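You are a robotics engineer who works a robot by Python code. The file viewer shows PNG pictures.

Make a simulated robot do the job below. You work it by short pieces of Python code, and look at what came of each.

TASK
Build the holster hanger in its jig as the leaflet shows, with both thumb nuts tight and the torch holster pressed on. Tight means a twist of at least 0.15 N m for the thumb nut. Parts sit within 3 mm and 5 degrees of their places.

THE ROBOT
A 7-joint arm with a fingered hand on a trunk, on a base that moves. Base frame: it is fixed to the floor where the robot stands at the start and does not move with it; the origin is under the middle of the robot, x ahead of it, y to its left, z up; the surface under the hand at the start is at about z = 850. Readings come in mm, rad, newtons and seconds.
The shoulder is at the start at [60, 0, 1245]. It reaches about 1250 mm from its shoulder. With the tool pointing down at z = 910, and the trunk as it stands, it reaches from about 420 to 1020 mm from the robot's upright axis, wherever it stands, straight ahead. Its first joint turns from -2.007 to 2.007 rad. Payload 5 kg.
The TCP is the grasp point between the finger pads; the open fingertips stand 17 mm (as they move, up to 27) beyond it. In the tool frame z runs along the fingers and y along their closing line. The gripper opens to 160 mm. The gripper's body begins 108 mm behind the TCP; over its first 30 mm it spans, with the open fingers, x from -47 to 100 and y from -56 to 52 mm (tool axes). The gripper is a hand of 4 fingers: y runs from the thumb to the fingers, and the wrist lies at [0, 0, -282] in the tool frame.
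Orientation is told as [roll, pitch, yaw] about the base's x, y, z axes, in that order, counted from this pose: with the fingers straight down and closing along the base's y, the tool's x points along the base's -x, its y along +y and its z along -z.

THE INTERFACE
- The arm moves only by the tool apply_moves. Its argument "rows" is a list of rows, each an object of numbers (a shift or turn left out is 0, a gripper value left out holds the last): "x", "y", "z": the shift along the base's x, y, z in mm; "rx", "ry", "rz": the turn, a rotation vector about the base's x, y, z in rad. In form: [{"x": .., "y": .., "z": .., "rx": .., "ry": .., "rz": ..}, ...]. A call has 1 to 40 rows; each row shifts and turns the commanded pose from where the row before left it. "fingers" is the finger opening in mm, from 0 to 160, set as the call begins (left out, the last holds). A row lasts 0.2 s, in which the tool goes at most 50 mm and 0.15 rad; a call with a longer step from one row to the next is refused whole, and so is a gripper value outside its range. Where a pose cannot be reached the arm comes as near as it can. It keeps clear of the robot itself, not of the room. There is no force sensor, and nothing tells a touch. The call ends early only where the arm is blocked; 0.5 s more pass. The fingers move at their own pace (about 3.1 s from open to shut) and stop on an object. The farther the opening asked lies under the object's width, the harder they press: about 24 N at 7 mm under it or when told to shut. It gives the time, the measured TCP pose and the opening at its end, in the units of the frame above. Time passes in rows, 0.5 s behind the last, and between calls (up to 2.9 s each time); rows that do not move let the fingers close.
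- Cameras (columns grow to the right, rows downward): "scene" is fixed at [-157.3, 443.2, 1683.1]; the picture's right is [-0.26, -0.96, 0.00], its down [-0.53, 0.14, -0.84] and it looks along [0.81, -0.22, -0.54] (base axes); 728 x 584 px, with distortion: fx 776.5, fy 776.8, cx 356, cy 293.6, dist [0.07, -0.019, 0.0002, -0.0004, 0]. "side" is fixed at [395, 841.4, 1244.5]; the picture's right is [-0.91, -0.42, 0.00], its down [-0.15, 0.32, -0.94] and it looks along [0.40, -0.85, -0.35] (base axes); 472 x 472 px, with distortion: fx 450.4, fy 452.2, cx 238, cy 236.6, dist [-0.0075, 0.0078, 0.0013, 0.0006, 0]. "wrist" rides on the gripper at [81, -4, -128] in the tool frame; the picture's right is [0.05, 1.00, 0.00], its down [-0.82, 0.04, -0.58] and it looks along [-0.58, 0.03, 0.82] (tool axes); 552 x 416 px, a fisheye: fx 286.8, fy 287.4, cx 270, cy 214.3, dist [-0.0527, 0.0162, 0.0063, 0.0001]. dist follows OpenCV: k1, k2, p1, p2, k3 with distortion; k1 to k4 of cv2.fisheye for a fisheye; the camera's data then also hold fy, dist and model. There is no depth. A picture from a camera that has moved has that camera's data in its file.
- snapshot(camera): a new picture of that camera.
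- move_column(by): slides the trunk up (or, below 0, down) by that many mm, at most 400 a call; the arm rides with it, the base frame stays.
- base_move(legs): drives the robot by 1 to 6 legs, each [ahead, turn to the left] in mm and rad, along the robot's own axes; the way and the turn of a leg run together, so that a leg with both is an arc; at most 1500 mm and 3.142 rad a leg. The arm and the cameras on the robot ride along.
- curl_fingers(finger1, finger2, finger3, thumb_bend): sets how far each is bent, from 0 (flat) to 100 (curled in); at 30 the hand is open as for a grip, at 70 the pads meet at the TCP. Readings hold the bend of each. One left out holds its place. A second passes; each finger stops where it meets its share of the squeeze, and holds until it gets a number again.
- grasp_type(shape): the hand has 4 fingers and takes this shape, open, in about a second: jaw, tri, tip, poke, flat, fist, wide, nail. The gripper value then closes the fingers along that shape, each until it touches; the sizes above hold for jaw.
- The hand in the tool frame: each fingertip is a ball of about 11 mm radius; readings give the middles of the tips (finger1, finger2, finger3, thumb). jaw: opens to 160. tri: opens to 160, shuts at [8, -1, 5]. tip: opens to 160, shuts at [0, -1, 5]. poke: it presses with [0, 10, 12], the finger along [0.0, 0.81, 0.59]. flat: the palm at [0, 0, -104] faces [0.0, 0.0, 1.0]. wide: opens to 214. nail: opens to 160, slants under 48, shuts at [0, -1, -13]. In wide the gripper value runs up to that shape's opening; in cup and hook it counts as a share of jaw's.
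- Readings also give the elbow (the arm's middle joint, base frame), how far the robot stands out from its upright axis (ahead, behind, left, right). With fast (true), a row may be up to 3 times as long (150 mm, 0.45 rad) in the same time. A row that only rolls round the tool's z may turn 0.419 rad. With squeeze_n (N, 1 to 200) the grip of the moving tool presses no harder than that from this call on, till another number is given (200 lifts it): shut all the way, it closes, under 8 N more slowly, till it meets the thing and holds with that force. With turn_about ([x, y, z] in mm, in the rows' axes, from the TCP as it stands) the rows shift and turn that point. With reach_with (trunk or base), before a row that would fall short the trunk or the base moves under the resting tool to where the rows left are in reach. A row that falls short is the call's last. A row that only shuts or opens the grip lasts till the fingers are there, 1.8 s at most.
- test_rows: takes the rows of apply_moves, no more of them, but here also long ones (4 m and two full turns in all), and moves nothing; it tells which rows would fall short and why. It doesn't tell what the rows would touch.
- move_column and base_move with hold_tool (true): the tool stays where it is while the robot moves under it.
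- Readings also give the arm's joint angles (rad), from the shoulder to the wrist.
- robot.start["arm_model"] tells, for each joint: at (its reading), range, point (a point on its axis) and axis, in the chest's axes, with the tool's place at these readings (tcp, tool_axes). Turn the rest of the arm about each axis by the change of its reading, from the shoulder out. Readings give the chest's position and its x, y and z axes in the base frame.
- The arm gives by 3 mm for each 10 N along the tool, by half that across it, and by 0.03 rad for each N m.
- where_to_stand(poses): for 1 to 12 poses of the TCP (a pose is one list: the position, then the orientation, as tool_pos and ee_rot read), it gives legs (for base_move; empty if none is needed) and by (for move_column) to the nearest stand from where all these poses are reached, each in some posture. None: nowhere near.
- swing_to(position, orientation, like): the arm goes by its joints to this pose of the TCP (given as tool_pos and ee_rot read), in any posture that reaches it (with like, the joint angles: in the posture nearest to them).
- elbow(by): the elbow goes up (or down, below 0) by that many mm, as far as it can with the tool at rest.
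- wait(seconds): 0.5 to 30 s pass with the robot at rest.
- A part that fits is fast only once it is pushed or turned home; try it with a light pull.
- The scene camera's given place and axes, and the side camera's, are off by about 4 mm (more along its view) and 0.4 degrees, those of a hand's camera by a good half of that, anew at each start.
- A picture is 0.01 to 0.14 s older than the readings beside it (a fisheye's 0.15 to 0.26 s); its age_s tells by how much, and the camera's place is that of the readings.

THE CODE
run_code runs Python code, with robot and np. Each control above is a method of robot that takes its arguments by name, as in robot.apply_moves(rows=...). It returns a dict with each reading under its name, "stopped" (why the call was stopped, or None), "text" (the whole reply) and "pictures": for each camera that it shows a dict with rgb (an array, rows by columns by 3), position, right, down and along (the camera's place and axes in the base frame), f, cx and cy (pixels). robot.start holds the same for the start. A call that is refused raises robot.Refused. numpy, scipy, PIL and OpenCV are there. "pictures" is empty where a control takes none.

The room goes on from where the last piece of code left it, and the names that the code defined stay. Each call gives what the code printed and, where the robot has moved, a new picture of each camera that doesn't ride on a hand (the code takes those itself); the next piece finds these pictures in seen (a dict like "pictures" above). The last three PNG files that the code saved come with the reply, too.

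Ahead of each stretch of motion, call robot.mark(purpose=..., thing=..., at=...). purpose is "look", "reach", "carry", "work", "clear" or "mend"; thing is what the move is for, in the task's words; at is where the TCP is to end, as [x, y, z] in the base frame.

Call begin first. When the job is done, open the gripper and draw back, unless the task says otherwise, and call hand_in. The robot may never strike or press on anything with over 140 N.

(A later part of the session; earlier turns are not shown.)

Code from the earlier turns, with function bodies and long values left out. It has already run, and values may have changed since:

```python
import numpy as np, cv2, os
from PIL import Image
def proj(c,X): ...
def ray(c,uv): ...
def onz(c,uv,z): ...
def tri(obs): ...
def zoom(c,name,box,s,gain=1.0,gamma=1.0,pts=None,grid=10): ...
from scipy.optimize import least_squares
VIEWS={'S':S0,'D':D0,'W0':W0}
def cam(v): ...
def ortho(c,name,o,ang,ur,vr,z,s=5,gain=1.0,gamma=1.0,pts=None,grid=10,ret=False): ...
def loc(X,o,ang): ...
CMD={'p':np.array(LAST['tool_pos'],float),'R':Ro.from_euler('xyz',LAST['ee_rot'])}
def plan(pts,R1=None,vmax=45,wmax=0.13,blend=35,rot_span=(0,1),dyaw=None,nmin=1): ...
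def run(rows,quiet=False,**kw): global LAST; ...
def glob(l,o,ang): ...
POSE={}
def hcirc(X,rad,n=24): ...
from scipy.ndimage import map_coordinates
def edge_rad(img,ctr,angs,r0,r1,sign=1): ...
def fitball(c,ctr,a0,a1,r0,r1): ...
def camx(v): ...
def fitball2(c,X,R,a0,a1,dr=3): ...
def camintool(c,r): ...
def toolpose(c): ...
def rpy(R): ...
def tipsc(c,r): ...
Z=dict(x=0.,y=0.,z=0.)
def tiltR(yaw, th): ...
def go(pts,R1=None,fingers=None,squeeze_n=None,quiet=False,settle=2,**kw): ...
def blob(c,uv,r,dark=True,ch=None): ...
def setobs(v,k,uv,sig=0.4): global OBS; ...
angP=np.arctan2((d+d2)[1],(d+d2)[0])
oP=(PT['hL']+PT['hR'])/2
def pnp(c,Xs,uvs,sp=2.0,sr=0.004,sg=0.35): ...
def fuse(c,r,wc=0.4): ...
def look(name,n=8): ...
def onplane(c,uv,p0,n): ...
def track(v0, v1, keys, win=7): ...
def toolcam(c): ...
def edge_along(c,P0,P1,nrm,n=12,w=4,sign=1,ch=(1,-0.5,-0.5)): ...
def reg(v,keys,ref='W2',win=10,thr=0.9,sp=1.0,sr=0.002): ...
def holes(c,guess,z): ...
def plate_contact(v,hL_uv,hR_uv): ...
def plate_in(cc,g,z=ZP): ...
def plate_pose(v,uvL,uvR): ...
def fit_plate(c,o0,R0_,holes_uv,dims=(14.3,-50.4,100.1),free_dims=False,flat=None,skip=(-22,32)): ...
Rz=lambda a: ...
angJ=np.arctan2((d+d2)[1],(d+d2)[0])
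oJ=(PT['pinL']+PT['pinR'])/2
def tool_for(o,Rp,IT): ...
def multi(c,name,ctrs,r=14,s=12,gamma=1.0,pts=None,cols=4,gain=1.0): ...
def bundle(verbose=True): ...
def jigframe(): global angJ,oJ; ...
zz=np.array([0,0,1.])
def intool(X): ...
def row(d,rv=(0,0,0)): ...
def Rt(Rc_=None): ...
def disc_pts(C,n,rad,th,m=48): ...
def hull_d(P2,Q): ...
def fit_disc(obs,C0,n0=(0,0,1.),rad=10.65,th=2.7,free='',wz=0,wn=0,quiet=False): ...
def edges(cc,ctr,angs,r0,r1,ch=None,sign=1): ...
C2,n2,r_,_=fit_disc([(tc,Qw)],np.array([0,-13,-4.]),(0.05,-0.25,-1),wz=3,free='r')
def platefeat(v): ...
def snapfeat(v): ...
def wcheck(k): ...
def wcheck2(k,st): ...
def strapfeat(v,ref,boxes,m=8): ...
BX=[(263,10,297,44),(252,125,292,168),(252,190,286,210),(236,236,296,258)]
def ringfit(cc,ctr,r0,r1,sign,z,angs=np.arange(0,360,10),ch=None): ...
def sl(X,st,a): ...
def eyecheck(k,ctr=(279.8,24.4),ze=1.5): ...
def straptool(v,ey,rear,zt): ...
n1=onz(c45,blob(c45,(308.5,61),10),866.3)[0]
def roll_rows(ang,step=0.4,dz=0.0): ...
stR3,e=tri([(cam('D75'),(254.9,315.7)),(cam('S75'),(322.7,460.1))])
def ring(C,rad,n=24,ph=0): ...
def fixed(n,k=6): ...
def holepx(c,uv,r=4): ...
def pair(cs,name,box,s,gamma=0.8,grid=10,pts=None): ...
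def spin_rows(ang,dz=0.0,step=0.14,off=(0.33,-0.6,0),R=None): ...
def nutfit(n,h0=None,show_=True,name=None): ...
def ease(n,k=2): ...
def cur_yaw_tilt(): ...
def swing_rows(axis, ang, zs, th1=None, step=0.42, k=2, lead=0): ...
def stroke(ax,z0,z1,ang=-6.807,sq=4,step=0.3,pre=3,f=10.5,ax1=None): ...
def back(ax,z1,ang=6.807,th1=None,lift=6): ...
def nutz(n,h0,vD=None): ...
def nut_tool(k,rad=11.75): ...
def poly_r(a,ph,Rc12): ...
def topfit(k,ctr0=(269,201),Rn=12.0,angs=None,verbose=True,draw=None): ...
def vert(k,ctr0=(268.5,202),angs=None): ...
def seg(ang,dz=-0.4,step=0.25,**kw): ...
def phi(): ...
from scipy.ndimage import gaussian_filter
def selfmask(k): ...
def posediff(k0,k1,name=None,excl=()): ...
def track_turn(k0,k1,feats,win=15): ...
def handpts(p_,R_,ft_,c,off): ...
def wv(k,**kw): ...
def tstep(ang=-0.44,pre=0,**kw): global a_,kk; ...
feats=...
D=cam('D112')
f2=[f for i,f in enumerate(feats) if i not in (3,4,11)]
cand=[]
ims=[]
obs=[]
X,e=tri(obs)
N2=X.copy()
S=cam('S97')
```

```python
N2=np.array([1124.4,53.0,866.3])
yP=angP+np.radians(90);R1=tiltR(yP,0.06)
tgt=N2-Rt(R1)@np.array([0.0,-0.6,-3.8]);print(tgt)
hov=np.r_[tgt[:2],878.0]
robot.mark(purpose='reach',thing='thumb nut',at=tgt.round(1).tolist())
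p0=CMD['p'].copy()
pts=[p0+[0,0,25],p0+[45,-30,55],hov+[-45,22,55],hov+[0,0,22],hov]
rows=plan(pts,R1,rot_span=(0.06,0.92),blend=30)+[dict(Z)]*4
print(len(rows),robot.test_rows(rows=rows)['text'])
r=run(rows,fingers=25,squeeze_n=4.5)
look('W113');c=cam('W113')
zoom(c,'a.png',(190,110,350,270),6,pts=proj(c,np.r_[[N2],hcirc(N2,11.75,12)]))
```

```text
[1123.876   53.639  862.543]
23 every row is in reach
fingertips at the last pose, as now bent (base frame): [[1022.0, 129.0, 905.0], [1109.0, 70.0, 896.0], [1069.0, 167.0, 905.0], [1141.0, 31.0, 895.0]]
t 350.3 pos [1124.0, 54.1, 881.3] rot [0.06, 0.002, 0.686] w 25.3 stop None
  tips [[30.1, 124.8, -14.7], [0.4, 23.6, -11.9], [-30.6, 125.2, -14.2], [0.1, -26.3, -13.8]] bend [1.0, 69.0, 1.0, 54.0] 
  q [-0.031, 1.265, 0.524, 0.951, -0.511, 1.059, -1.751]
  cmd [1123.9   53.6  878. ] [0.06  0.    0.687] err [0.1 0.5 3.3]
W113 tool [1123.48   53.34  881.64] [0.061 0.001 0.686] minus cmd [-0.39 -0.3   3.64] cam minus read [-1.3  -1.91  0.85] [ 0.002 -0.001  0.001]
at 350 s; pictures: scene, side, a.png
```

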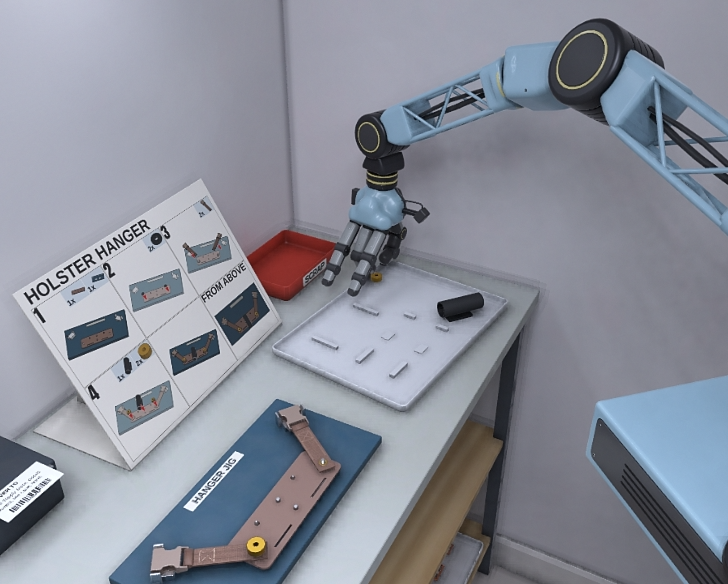

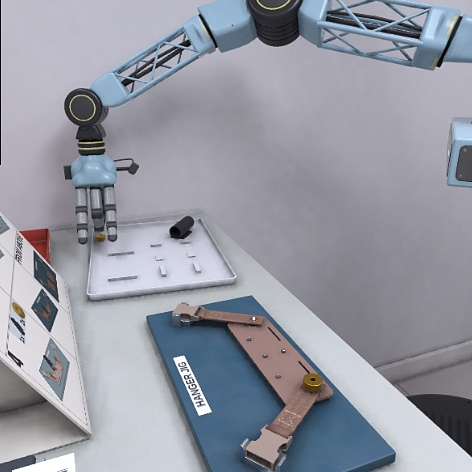

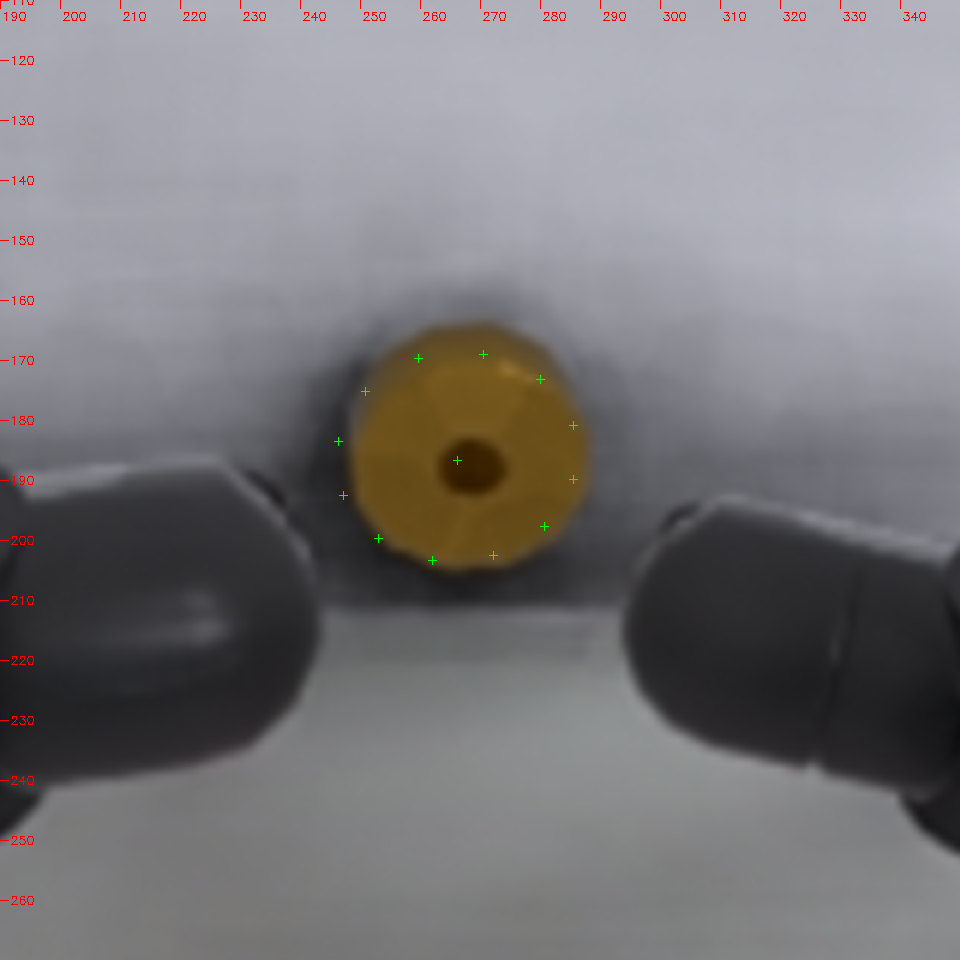

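```python
q_=blob(c,(268.6,187.6),8);print(q_)
X,e=tri(obs+[(c,q_)]*3);print(X,[np.round(x,1) for x in e])
p_,R_=toolpose(VIEWS['W113'])
for z in (865.4,866.3,867.2):
    Y=onz(c,q_,z)[0];print(z,Y,R_.T@(Y-p_))
# same for first nut
for k,uv in (('W75',(268,187)),('W76',(268,203))):
    cc=cam(k);qq=blob(cc,uv,8);pp_,RR=toolpose(VIEWS[k]);print(k,qq,pp_,[(RR.T@(onz(cc,qq,z)[0]-pp_)).round(1) for z in (865.4,866.3)])
D,S=fixed(113,10)
pair([cam('D75'),cam('D113')],'a.png',(240,305,270,333),22,gamma=0.9,grid=5,pts=[proj(D,hcirc(stR3,2.8,8))]*2)
pair([cam('S75'),cam('S113')],'b.png',(308,448,338,476),22,gamma=0.9,grid=5,pts=[proj(S,hcirc(stR3,2.8,8))]*2)
```

```text
[268.567 187.987]
[1124.159   53.473  866.544] [array([ 0.6, -0.6]), array([ 1.4, -1.5]), array([0.4, 0.9]), array([0.4, 0. ]), array([0.2, 0.6]), array([ 0.2, -0.2]), array([-1.6, -0.9]), array([-1.6, -0.9]), array([-1.6, -0.9])]
865.4 [1124.486   55.082  865.4  ] [-1.901 -0.275 16.249]
866.3 [1124.131   54.69   866.3  ] [-1.377 -0.298 15.347]
867.2 [1123.776   54.298  867.2  ] [-0.853 -0.322 14.444]
W75 [265.772 187.766] [1029.562    8.25   881.311] [array([-1.6, -1.9, 15.9]), array([-1.1, -1.9, 15. ])]
W76 [268.539 203.251] [1031.898    9.998  862.078] [array([ 0.2, -0.3, -3.3]), array([ 0.8, -0.3, -4.2])]
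at 350 s; pictures: a.png, b.png
```

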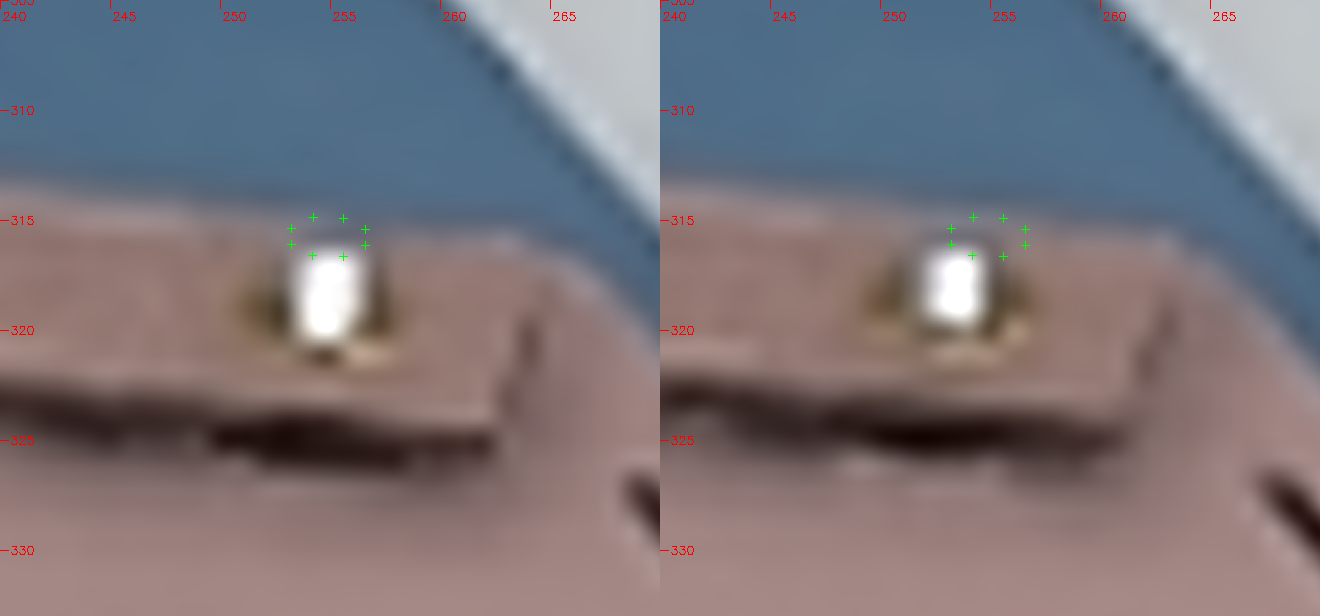

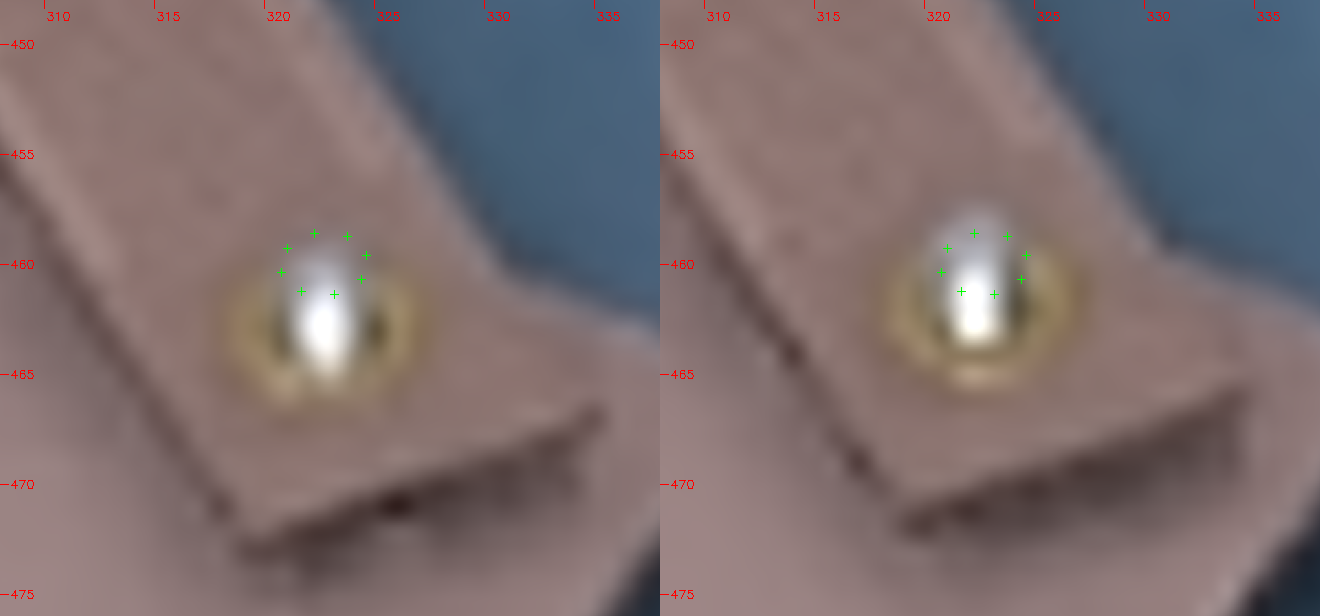

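```python
Y=onz(c,q_,865.4)[0];tg=Y-R_@np.array([0.0,-0.6,-3.7]);d=tg-p_;print(d)
robot.mark(purpose='reach',thing='thumb nut',at=tg.round(1).tolist())
r=run([row(d*[0.6,0.6,0.3]),row(d*[0.4,0.4,0.35]),row(d*[0,0,0.25]),row(d*[0,0,0.1])]+[dict(Z)]*4)
look('W114');c=cam('W114');q_=blob(c,(268,203),8);p_,R_=toolpose(VIEWS['W114']);print(q_,R_.T@(onz(c,q_,865.4)[0]-p_))
pair([cam('W76'),cam('W114')],'a.png',(220,160,320,250),7)
```

```text
[  0.478   2.38  -19.895]
t 352.0 pos [1124.6, 54.3, 862.5] rot [0.06, 0.002, 0.686] w 25.3 stop None
  tips [[30.1, 124.8, -14.7], [0.4, 23.6, -11.9], [-30.6, 125.2, -14.2], [0.1, -26.3, -13.8]] bend [1.0, 69.0, 1.0, 54.0] 
  q [-0.038, 1.29, 0.517, 0.939, -0.515, 1.045, -1.751]
  cmd [1124.4   56.   858.1] [0.06  0.    0.687] err [ 0.2 -1.7  4.4]
W114 tool [1123.87   54.9   862.47] [0.061 0.001 0.687] minus cmd [-0.48 -1.12  4.37] cam minus read [-1.82  1.51 -0.07] [ 0.001 -0.003  0.001]
[266.272 205.173] [-1.286 -1.43  -3.019]
at 352 s; pictures: scene, side, a.png
```

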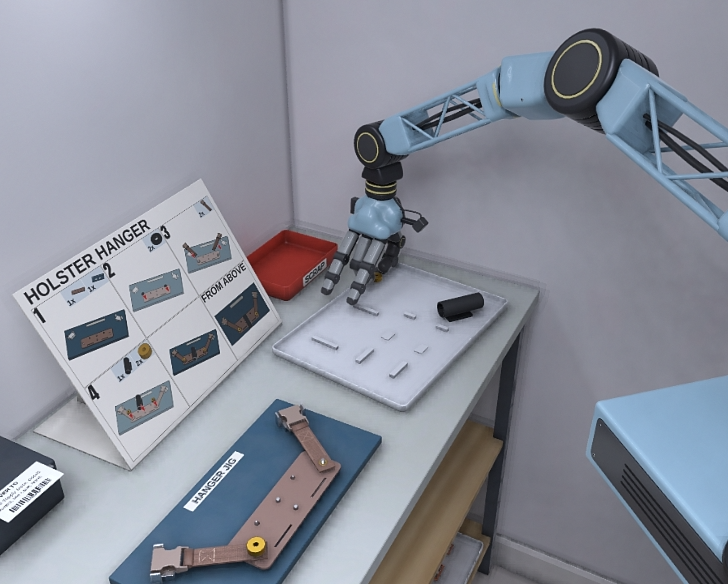

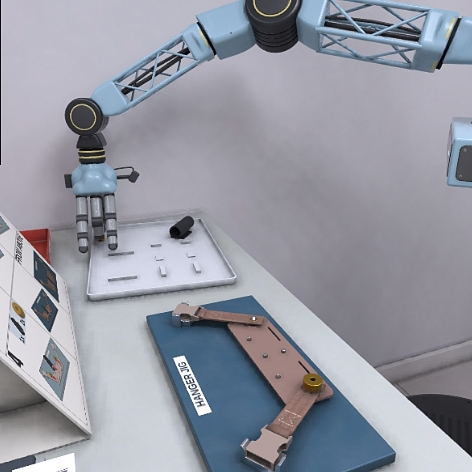

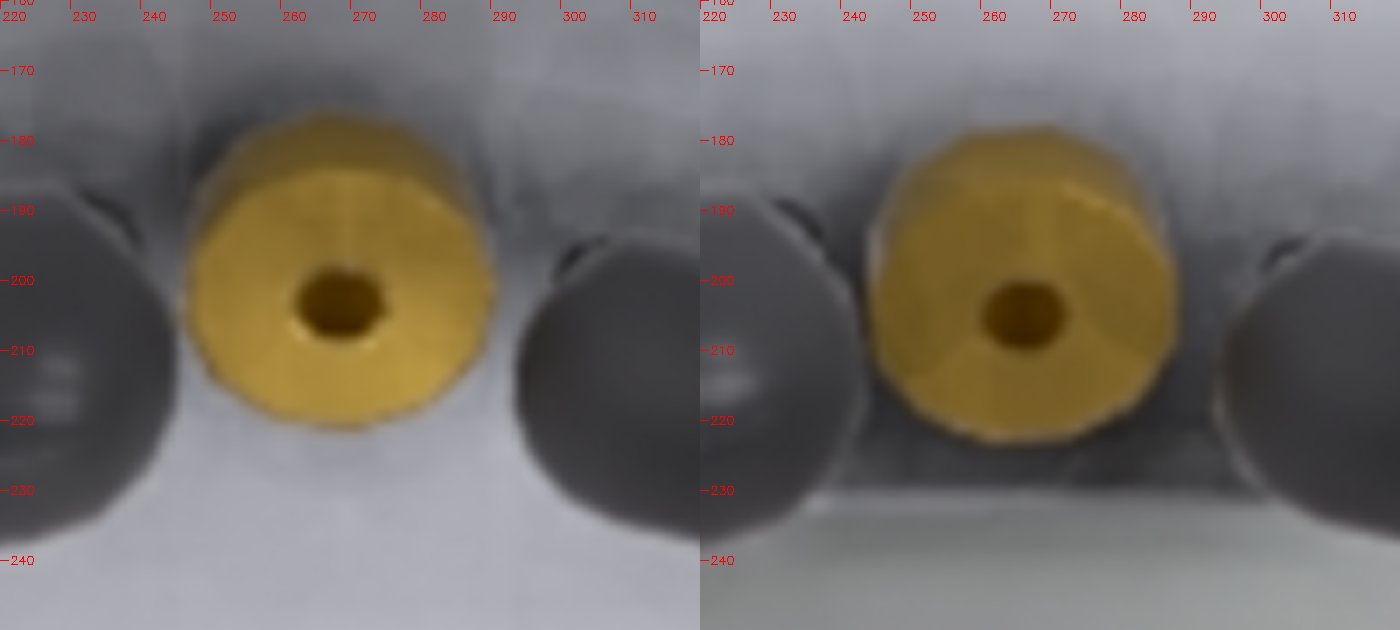

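```python
d=R_@np.array([-1.3,-0.7,0])+np.array([0,0,-1.0]);print(d)
r=run([row(d)]+[dict(Z)]*5,fingers=10.5,squeeze_n=5)
if r['grip_width']>13:
    robot.mark(purpose='carry',thing='thumb nut',at=[626.5,279,903])
    r=run([row((0,0,4)),row((0,0,8)),row((0,0,8)),row((0,0,6))]+[dict(Z)]*3)
look('W115');c=cam('W115');q_=blob(c,(268,203),8);print(q_)
pair([cam('W78'),cam('W115')],'a.png',(220,160,320,250),7)
```

```text
[ 1.448  0.284 -1.043]
t 353.7 pos [1124.7, 52.1, 862.7] rot [0.06, 0.002, 0.686] w 15.0 stop None
  tips [[30.3, 108.6, -2.2], [0.3, 17.0, -11.2], [-30.2, 106.0, -1.3], [-0.1, -22.2, -14.1]] bend [15.0, 72.0, 18.0, 56.0] 
  q [-0.04, 1.293, 0.517, 0.932, -0.515, 1.047, -1.752]
  cmd [1125.8   56.3  857.1] [0.06  0.    0.687] err [-1.1 -4.2  5.6]
t 355.2 pos [1125.1, 54.9, 887.6] rot [0.06, 0.002, 0.686] w 14.5 stop None
  tips [[29.9, 107.1, -1.5], [0.3, 17.0, -11.2], [-29.6, 101.3, 2.1], [-0.1, -22.2, -14.1]] bend [17.0, 72.0, 22.0, 56.0] 
  q [-0.035, 1.26, 0.522, 0.949, -0.506, 1.066, -1.751]
  cmd [1125.8   56.3  883.1] [0.06  0.    0.687] err [-0.7 -1.4  4.5]
W115 tool [1124.75   54.76  887.83] [0.061 0.001 0.687] minus cmd [-1.05 -1.55  4.77] cam minus read [-0.87 -0.36  0.58] [ 0.002 -0.002  0.002]
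[267.254 205.56 ]
at 355 s; pictures: scene, side, a.png
```

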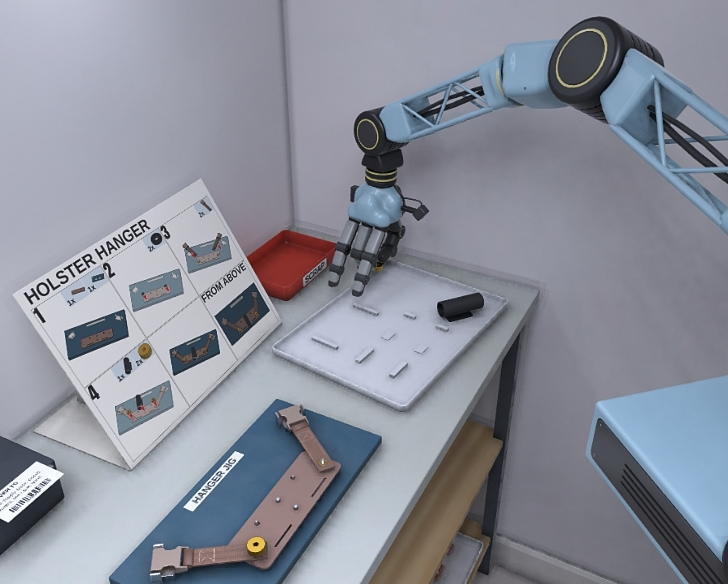

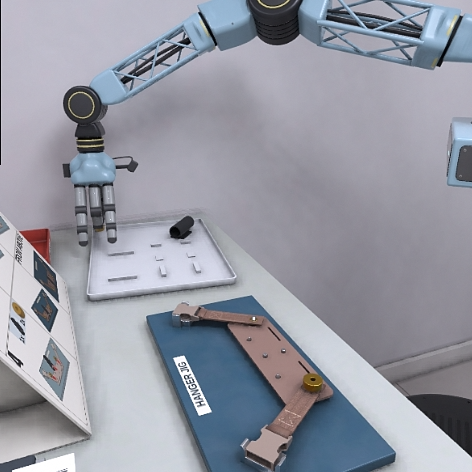

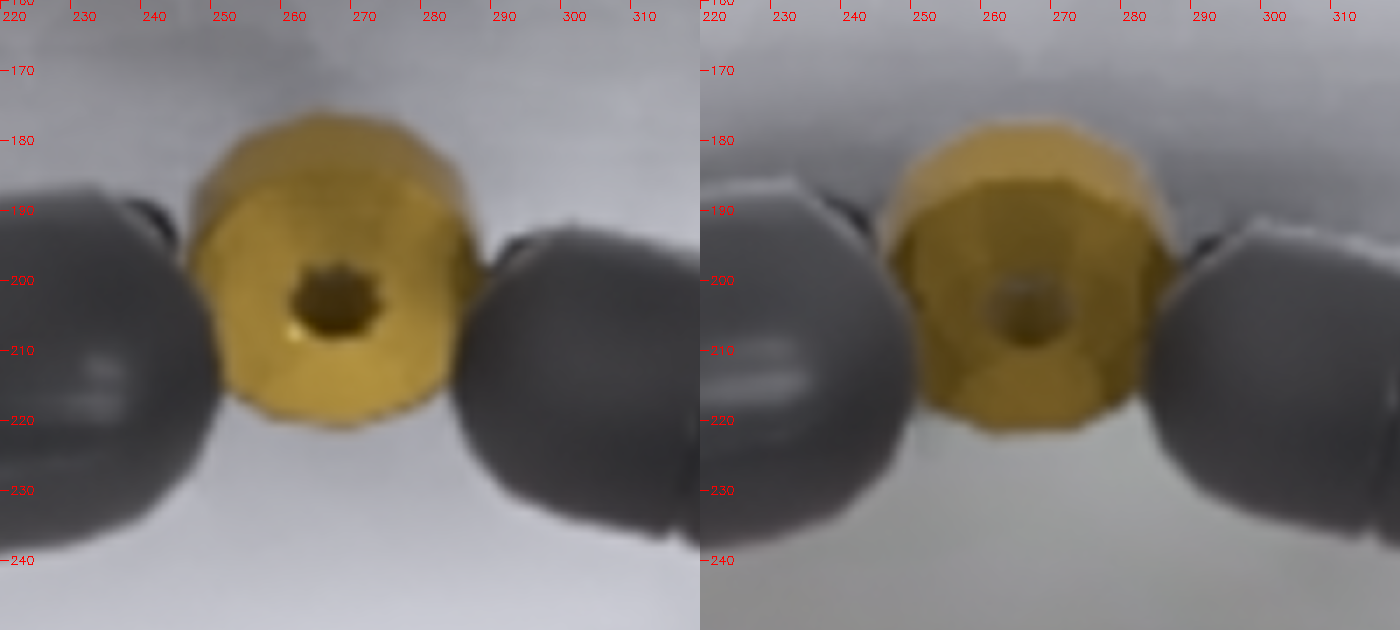

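```python
def shift(c0,c1,ctr,r):
    g0=gaussian_filter(c0['rgb'],(0.6,0.6,0));g1=gaussian_filter(c1['rgb'],(0.6,0.6,0))
    a=np.arange(-r,r+.1,0.5);U,V=np.meshgrid(ctr[0]+a,ctr[1]+a)
    I0=np.stack([map_coordinates(g0[...,j],[V,U],order=3) for j in range(3)])
    f=lambda x:(np.stack([map_coordinates(g1[...,j],[V+x[1],U+x[0]],order=3) for j in range(3)])*(1+x[2])+x[3]-I0).ravel()
    return least_squares(f,np.zeros(4),loss='soft_l1',f_scale=4,x_scale=[1,1,.02,3]).x[:2]
D,S=fixed(115,10)
def moved(X,n0,n1,r=7):
    out=[]
    for nm in 'DS':
        c0,c1=cam(nm+str(n0)),cam(nm+str(n1));q0=proj(c0,X)[0];out.append((c0,q0+shift(c0,c1,q0,r)))
    f=lambda d:np.concatenate([proj(c_,X+np.r_[d,0])[0]-q for c_,q in out])
    s_=least_squares(f,np.zeros(2));print('moved',s_.x.round(2),s_.fun.round(2));return np.r_[s_.x,0]
dR=moved(stR3-4*zz,75,115);stR4=stR3+dR;print(stR4,loc(stR4,oJ,angJ))
Wc=toolcam(VIEWS['W115']);v_=ray(Wc,(266.8,204.3))[0];nT2=Wc['position']+v_*((-3.4-Wc['position'][2])/v_[2]);print(nT2)
for yw in (2.8,2.9,3.0):
    R1=tiltR(yw,0.06);hov=np.r_[(stR4+[-1.5,-0.8,0]-Rt(R1)@nT2)[:2],899.5];p0=CMD['p'].copy()
    rows=plan([p0+[0,0,25],p0+[-60,25,45],hov+[50,-20,30],hov+[0,0,15],hov],R1,rot_span=(0.03,0.9),blend=30)
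    print(yw,len(rows),robot.test_rows(rows=rows+[row((0,0,-7))]+[row((0,0,0),(0,0,-6.807/8))]*8)['text'][:260])
```

```text
moved [ 2.56 -0.02] [-0.01  0.13  0.05 -0.04]
[629.406 279.65  888.969] [ 85.418 -24.693 888.969]
[-0.466 -1.186 -3.4  ]
2.8 21 every row is in reach
fingertips at the last pose, as now bent (base frame): [[565.0, 185.0, 904.0], [615.0, 266.0, 909.0], [531.0, 234.0, 901.0], [645.0, 291.0, 909.0]]
2.9 22 every row is in reach
fingertips at the last pose, as now bent (base frame): [[575.0, 178.0, 904.0], [616.0, 264.0, 909.0], [536.0, 224.0, 901.0], [643.0, 292.0, 909.0]]
3.0 23 every row is in reach
fingertips at the last pose, as now bent (base frame): [[585.0, 174.0, 905.0], [618.0, 264.0, 909.0], [542.0, 216.0, 901.0], [642.0, 294.0, 910.0]]
at 355 s; pictures: scene, side
```

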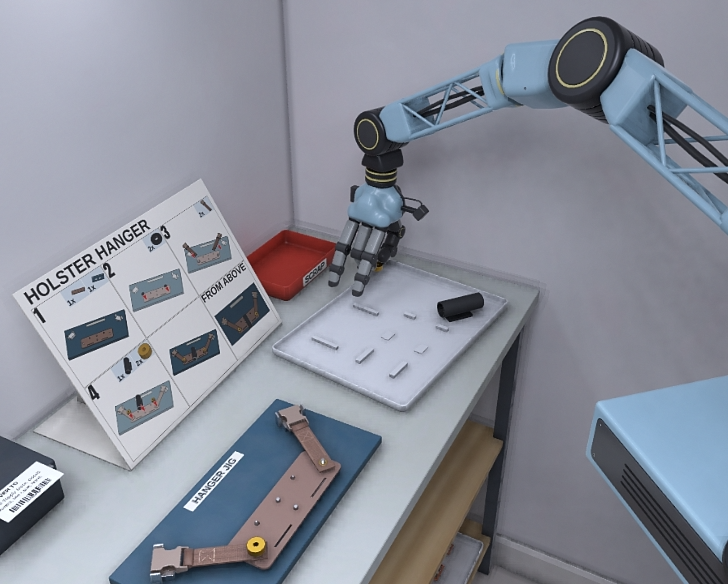

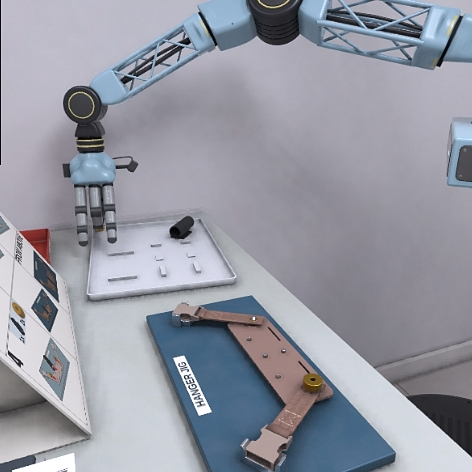

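```python
R1=tiltR(2.6,0.06);hov=np.r_[(stR4+[-1.5,-0.8,0]-Rt(R1)@nT2)[:2],900.0];p0=CMD['p'].copy()
robot.mark(purpose='carry',thing='thumb nut',at=[round(hov[0],1),round(hov[1],1),896])
rows=plan([p0+[0,0,25],p0+[-60,25,45],hov+[50,-20,30],hov+[0,0,15],hov],R1,rot_span=(0.03,0.9),blend=30)+[dict(Z)]*4
r=run(rows)
look('W116');D,S=fixed(116,10);W=cam('W116')
q=proj(D,stR4)[0];zoom(D,'a.png',(int(q[0])-22,int(q[1])-26,int(q[0])+22,int(q[1])+16),18,grid=5,gamma=0.8,pts=proj(D,hcirc(stR4,2.8,8)))
q=proj(S,stR4)[0];zoom(S,'b.png',(int(q[0])-24,int(q[1])-30,int(q[0])+24,int(q[1])+16),17,grid=5,gamma=0.8,pts=proj(S,hcirc(stR4,2.8,8)))
pair([cam('W79'),W],'c.png',(222,140,322,230),7)
```

```text
t 359.9 pos [627.6, 276.2, 903.5] rot [0.063, -0.001, 2.599] w 14.4 stop None
  tips [[29.9, 107.1, -1.5], [0.3, 17.0, -11.2], [-29.6, 101.3, 2.1], [-0.1, -22.2, -14.1]] bend [17.0, 72.0, 22.0, 56.0] 
  q [-0.3, 0.958, 0.819, 1.946, -1.004, 0.796, -2.421]
  cmd [627.6 277.4 900. ] [0.06 0.   2.6 ] err [ 0.  -1.2  3.5]
W116 tool [627.56 276.11 903.94] [ 0.063 -0.002  2.6  ] minus cmd [-0.03 -1.31  3.94] cam minus read [-0.1  -0.23  1.1 ] [-0.001 -0.002  0.002]
at 360 s; pictures: scene, side, a.png, b.png, c.png
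```

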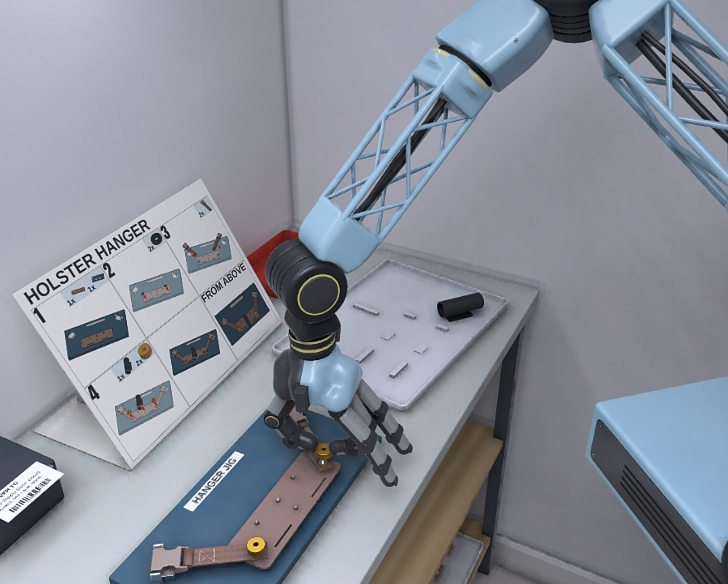

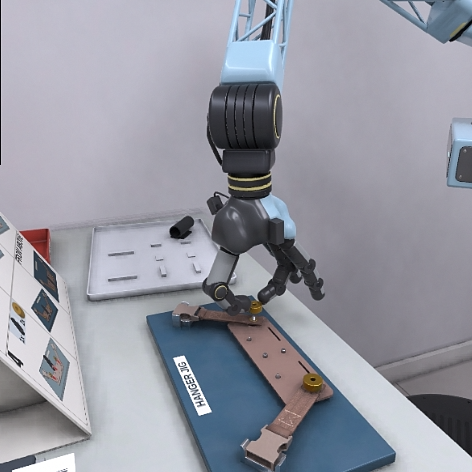

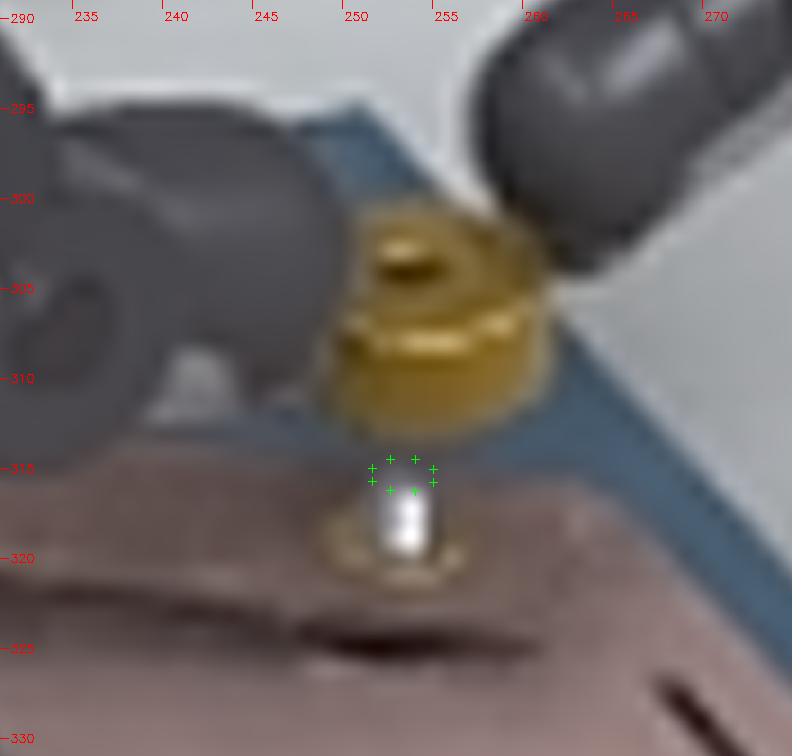

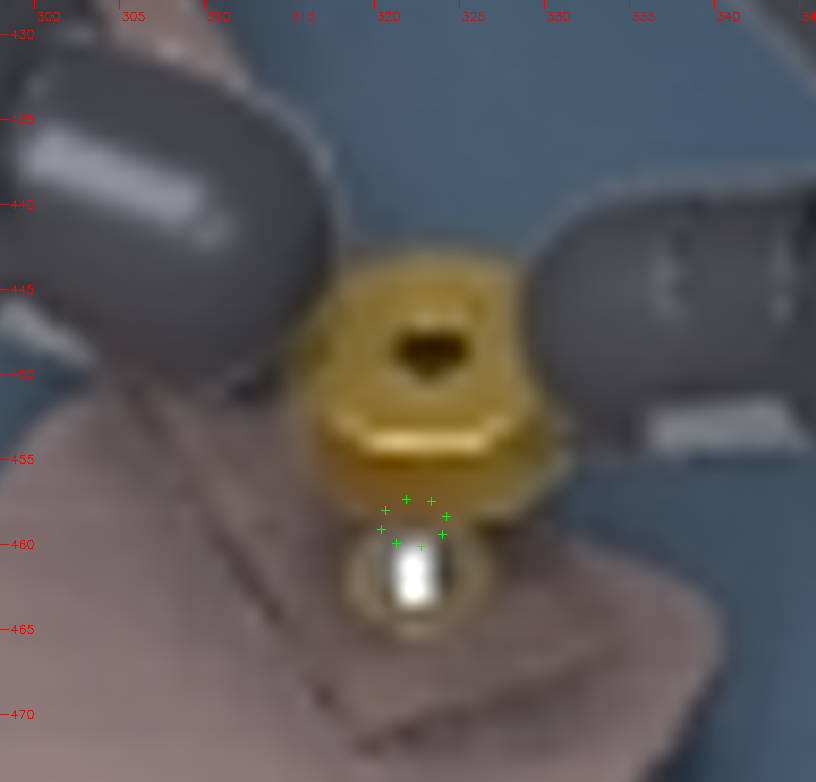

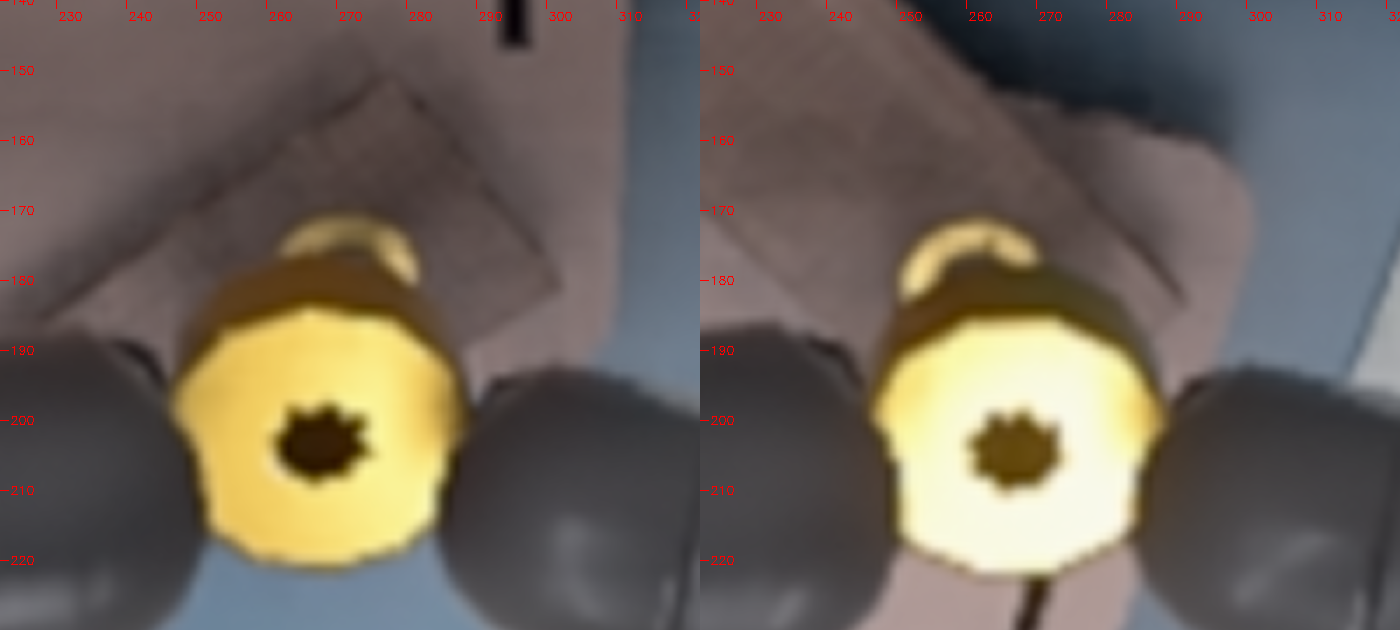

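```python
pb=blob(S,(323.3,448.7),3.3,ch=[1,1,0]);pa=np.array([253.9,303.7]);print(pb)
h,e=tri([(D,pa),(S,pb)]);print(h,e,'stud-nut',stR4-h)
p_,R_=toolpose(VIEWS['W116']);top_=p_+R_@nT2
E_=onz(W,(261.0,180.4),882.0)[0];print('wrist eyelet-nut',E_-top_,top_)
e3,er=tri([(D,(253.0,318.8)),(S,(322.6,462.0))]);print('eyelet fixed',e3,er,'stud-eyelet',stR4-e3)
```

```text
[323.325 448.728]
[629.522 277.691 907.945] [array([0.04, 0.11]), array([ 0.02, -0.2 ])] stud-nut [ -0.116   1.959 -18.976]
wrist eyelet-nut [  1.465   1.68  -25.261] [627.883 277.542 907.261]
eyelet fixed [629.995 279.234 882.363] [array([0.06, 0.14]), array([ 0.02, -0.24])] stud-eyelet [-0.589  0.416  6.606]
at 360 s; pictures: none, as the robot has not moved
```

```python
r=run([row((0.2,1.5,-2.5)),row((0.1,0.6,-2.5)),row((0,0,-1.8))]+[dict(Z)]*4)
look('W117');D,S=fixed(117,10);W=cam('W117')
q=proj(D,stR4)[0];pair([cam('D116'),D],'a.png',(int(q[0])-22,int(q[1])-22,int(q[0])+22,int(q[1])+16),15,grid=5,gamma=0.8)
q=proj(S,stR4)[0];pair([cam('S116'),S],'b.png',(int(q[0])-22,int(q[1])-24,int(q[0])+22,int(q[1])+18),15,grid=5,gamma=0.8)
pair([cam('W116'),W],'c.png',(222,140,322,230),7)
```

```text
t 361.4 pos [627.1, 277.3, 896.9] rot [0.063, -0.001, 2.599] w 12.6 stop None
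  tips [[29.9, 107.1, -1.5], [0.7, 17.8, -10.2], [-29.6, 101.3, 2.1], [-0.7, -20.7, -13.9]] bend [17.0, 71.0, 22.0, 57.0] 
  q [-0.307, 0.969, 0.81, 1.941, -1.011, 0.791, -2.416]
  cmd [627.9 279.5 893.2] [0.06 0.   2.6 ] err [-0.8 -2.2  3.7]
W117 tool [626.74 277.55 897.47] [ 0.064 -0.001  2.6  ] minus cmd [-1.15 -1.97  4.27] cam minus read [-0.89  0.62  1.43] [ 0.001 -0.     0.001]
at 361 s; pictures: scene, side, a.png, b.png, c.png
```

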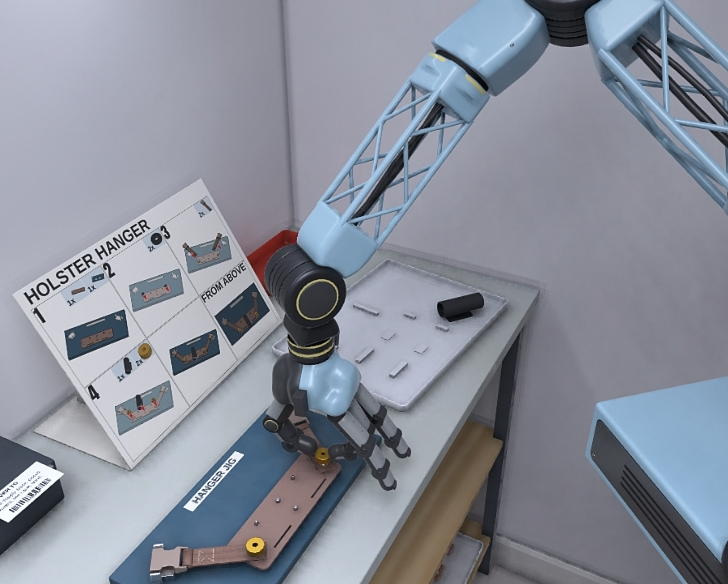

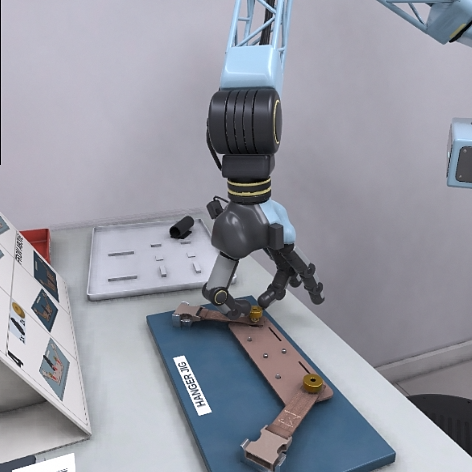

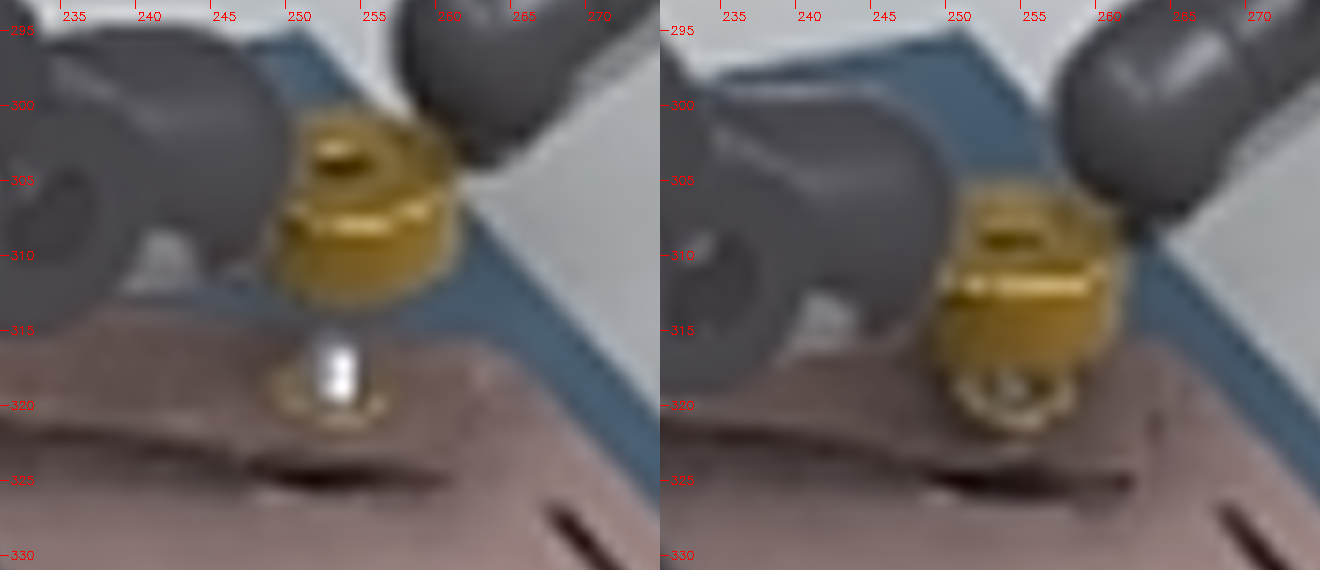

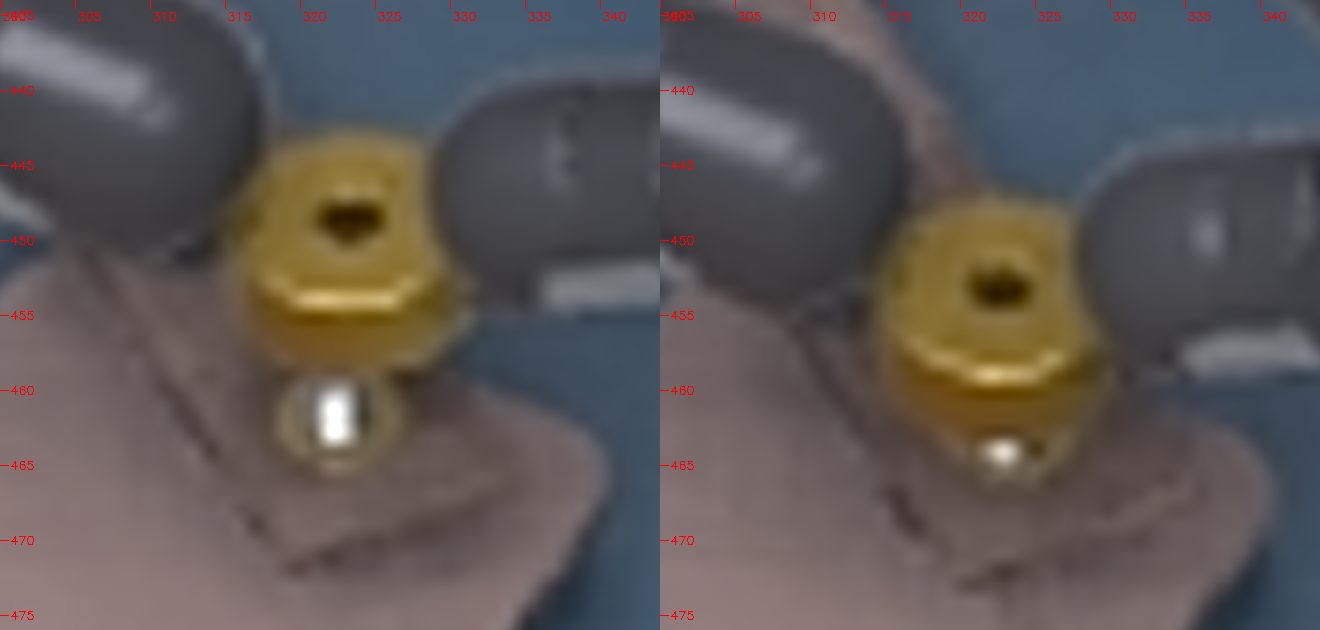

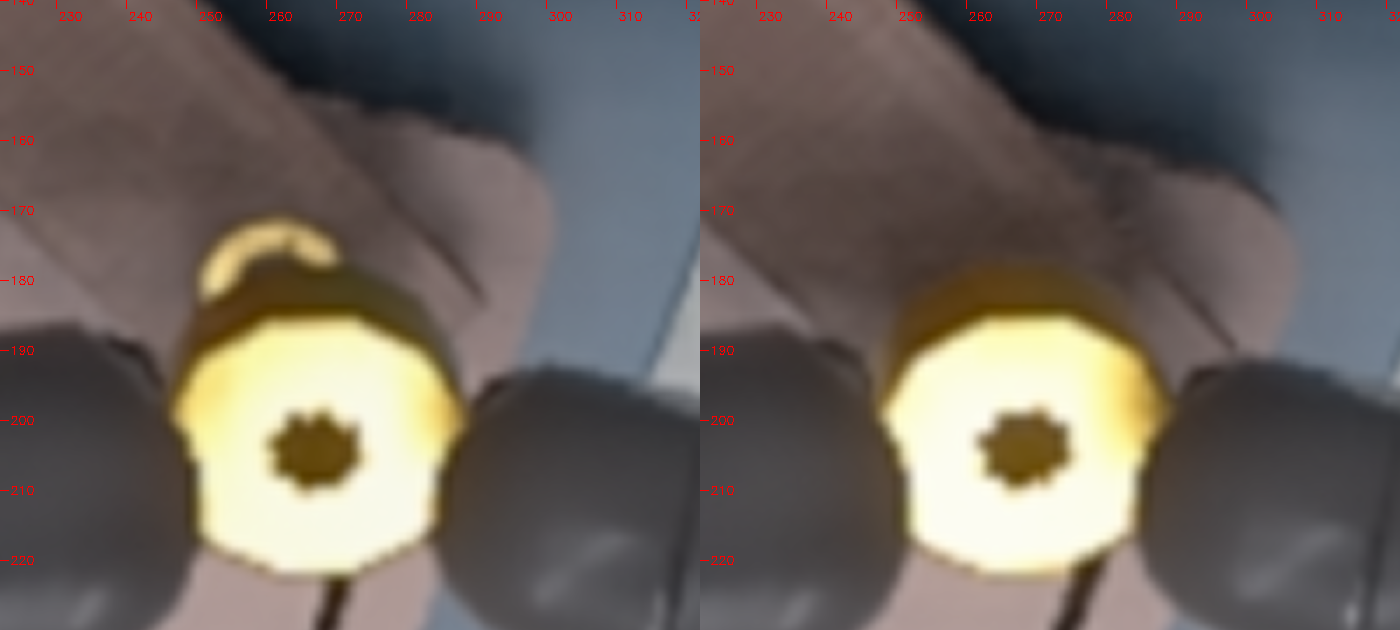

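```python
OFF=np.array([-0.3,-0.4,0]);AX=np.array([627.3,279.0])
z0=CMD['p'][2]
rows=swing_rows(AX,-6.6,lambda f,g:np.interp(g,[0,0.06,1],[z0,z0-1.8,z0-4.0]),th1=0.11,step=0.25,lead=2,k=3)+[dict(Z)]*3
t=robot.test_rows(rows=rows)['text'];print(len(rows),t);assert t.startswith('every')
robot.mark(purpose='work',thing='thumb nut',at=[627.3,279,894.5])
r=run(rows,fast=True,squeeze_n=4);print(r["joints allow a turn about the tool's z of"])
look('W118');D,S=fixed(118,10);W=cam('W118')
q=proj(D,stR4)[0];pair([cam('D117'),D],'a.png',(int(q[0])-85,int(q[1])-22,int(q[0])+22,int(q[1])+22),7,grid=10,gamma=0.8)
q=proj(S,stR4)[0];pair([cam('S117'),S],'b.png',(int(q[0])-22,int(q[1])-24,int(q[0])+22,int(q[1])+18),15,grid=5,gamma=0.8)
pair([cam('W117'),W],'c.png',(222,140,322,230),7)
def nutzR(n,z):
    D_,S_=cam('D%d'%n),cam('S%d'%n);h0=np.array([628,279.3,z])
    pb=blob(S_,proj(S_,h0)[0],3.0,ch=[1,1,0]);pa=blob(D_,proj(D_,h0)[0]+[0.3,0.2],2.2,ch=[1,1,0])
    X=least_squares(lambda X:np.r_[proj(S_,X)[0]-pb,proj(D_,X)[0][1]-pa[1]],h0).x;print(n,'scene',pb.round(2),'side',pa.round(2),'top',X.round(2));return X
nutzR(117,900);h=nutzR(118,898.7)
```

```text
35 every row is in reach
fingertips at the last pose, as now bent (base frame): [[565.0, 185.0, 906.0], [614.0, 266.0, 905.0], [531.0, 235.0, 902.0], [644.0, 292.0, 905.0]]
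t 368.5 pos [626.4, 277.8, 894.5] rot [0.114, -0.003, 2.271] w 13.4 stop None
  tips [[30.5, 105.3, -1.0], [-0.1, 16.7, -11.1], [-30.0, 104.6, -1.6], [-0.7, -20.7, -13.9]] bend [18.0, 72.0, 19.0, 57.0] 
  q [-1.494, 0.967, -0.77, 1.908, 0.953, 0.827, 2.615]
  cmd [627.2 278.5 889.2] [0.11  0.    2.283] err [-0.8 -0.7  5.3]
[0.524, -6.283]
W118 tool [625.85 278.24 895.09] [ 0.112 -0.003  2.272] minus cmd [-1.34 -0.27  5.89] cam minus read [-1.37  1.11  1.48] [-0.003  0.     0.002]
117 scene [322.65 453.34] side [254.11 309.1 ] top [628.91 279.02 899.65]
118 scene [324.16 454.81] side [254.71 310.16] top [628.21 277.07 896.97]
at 369 s; pictures: scene, side, a.png, b.png, c.png
```

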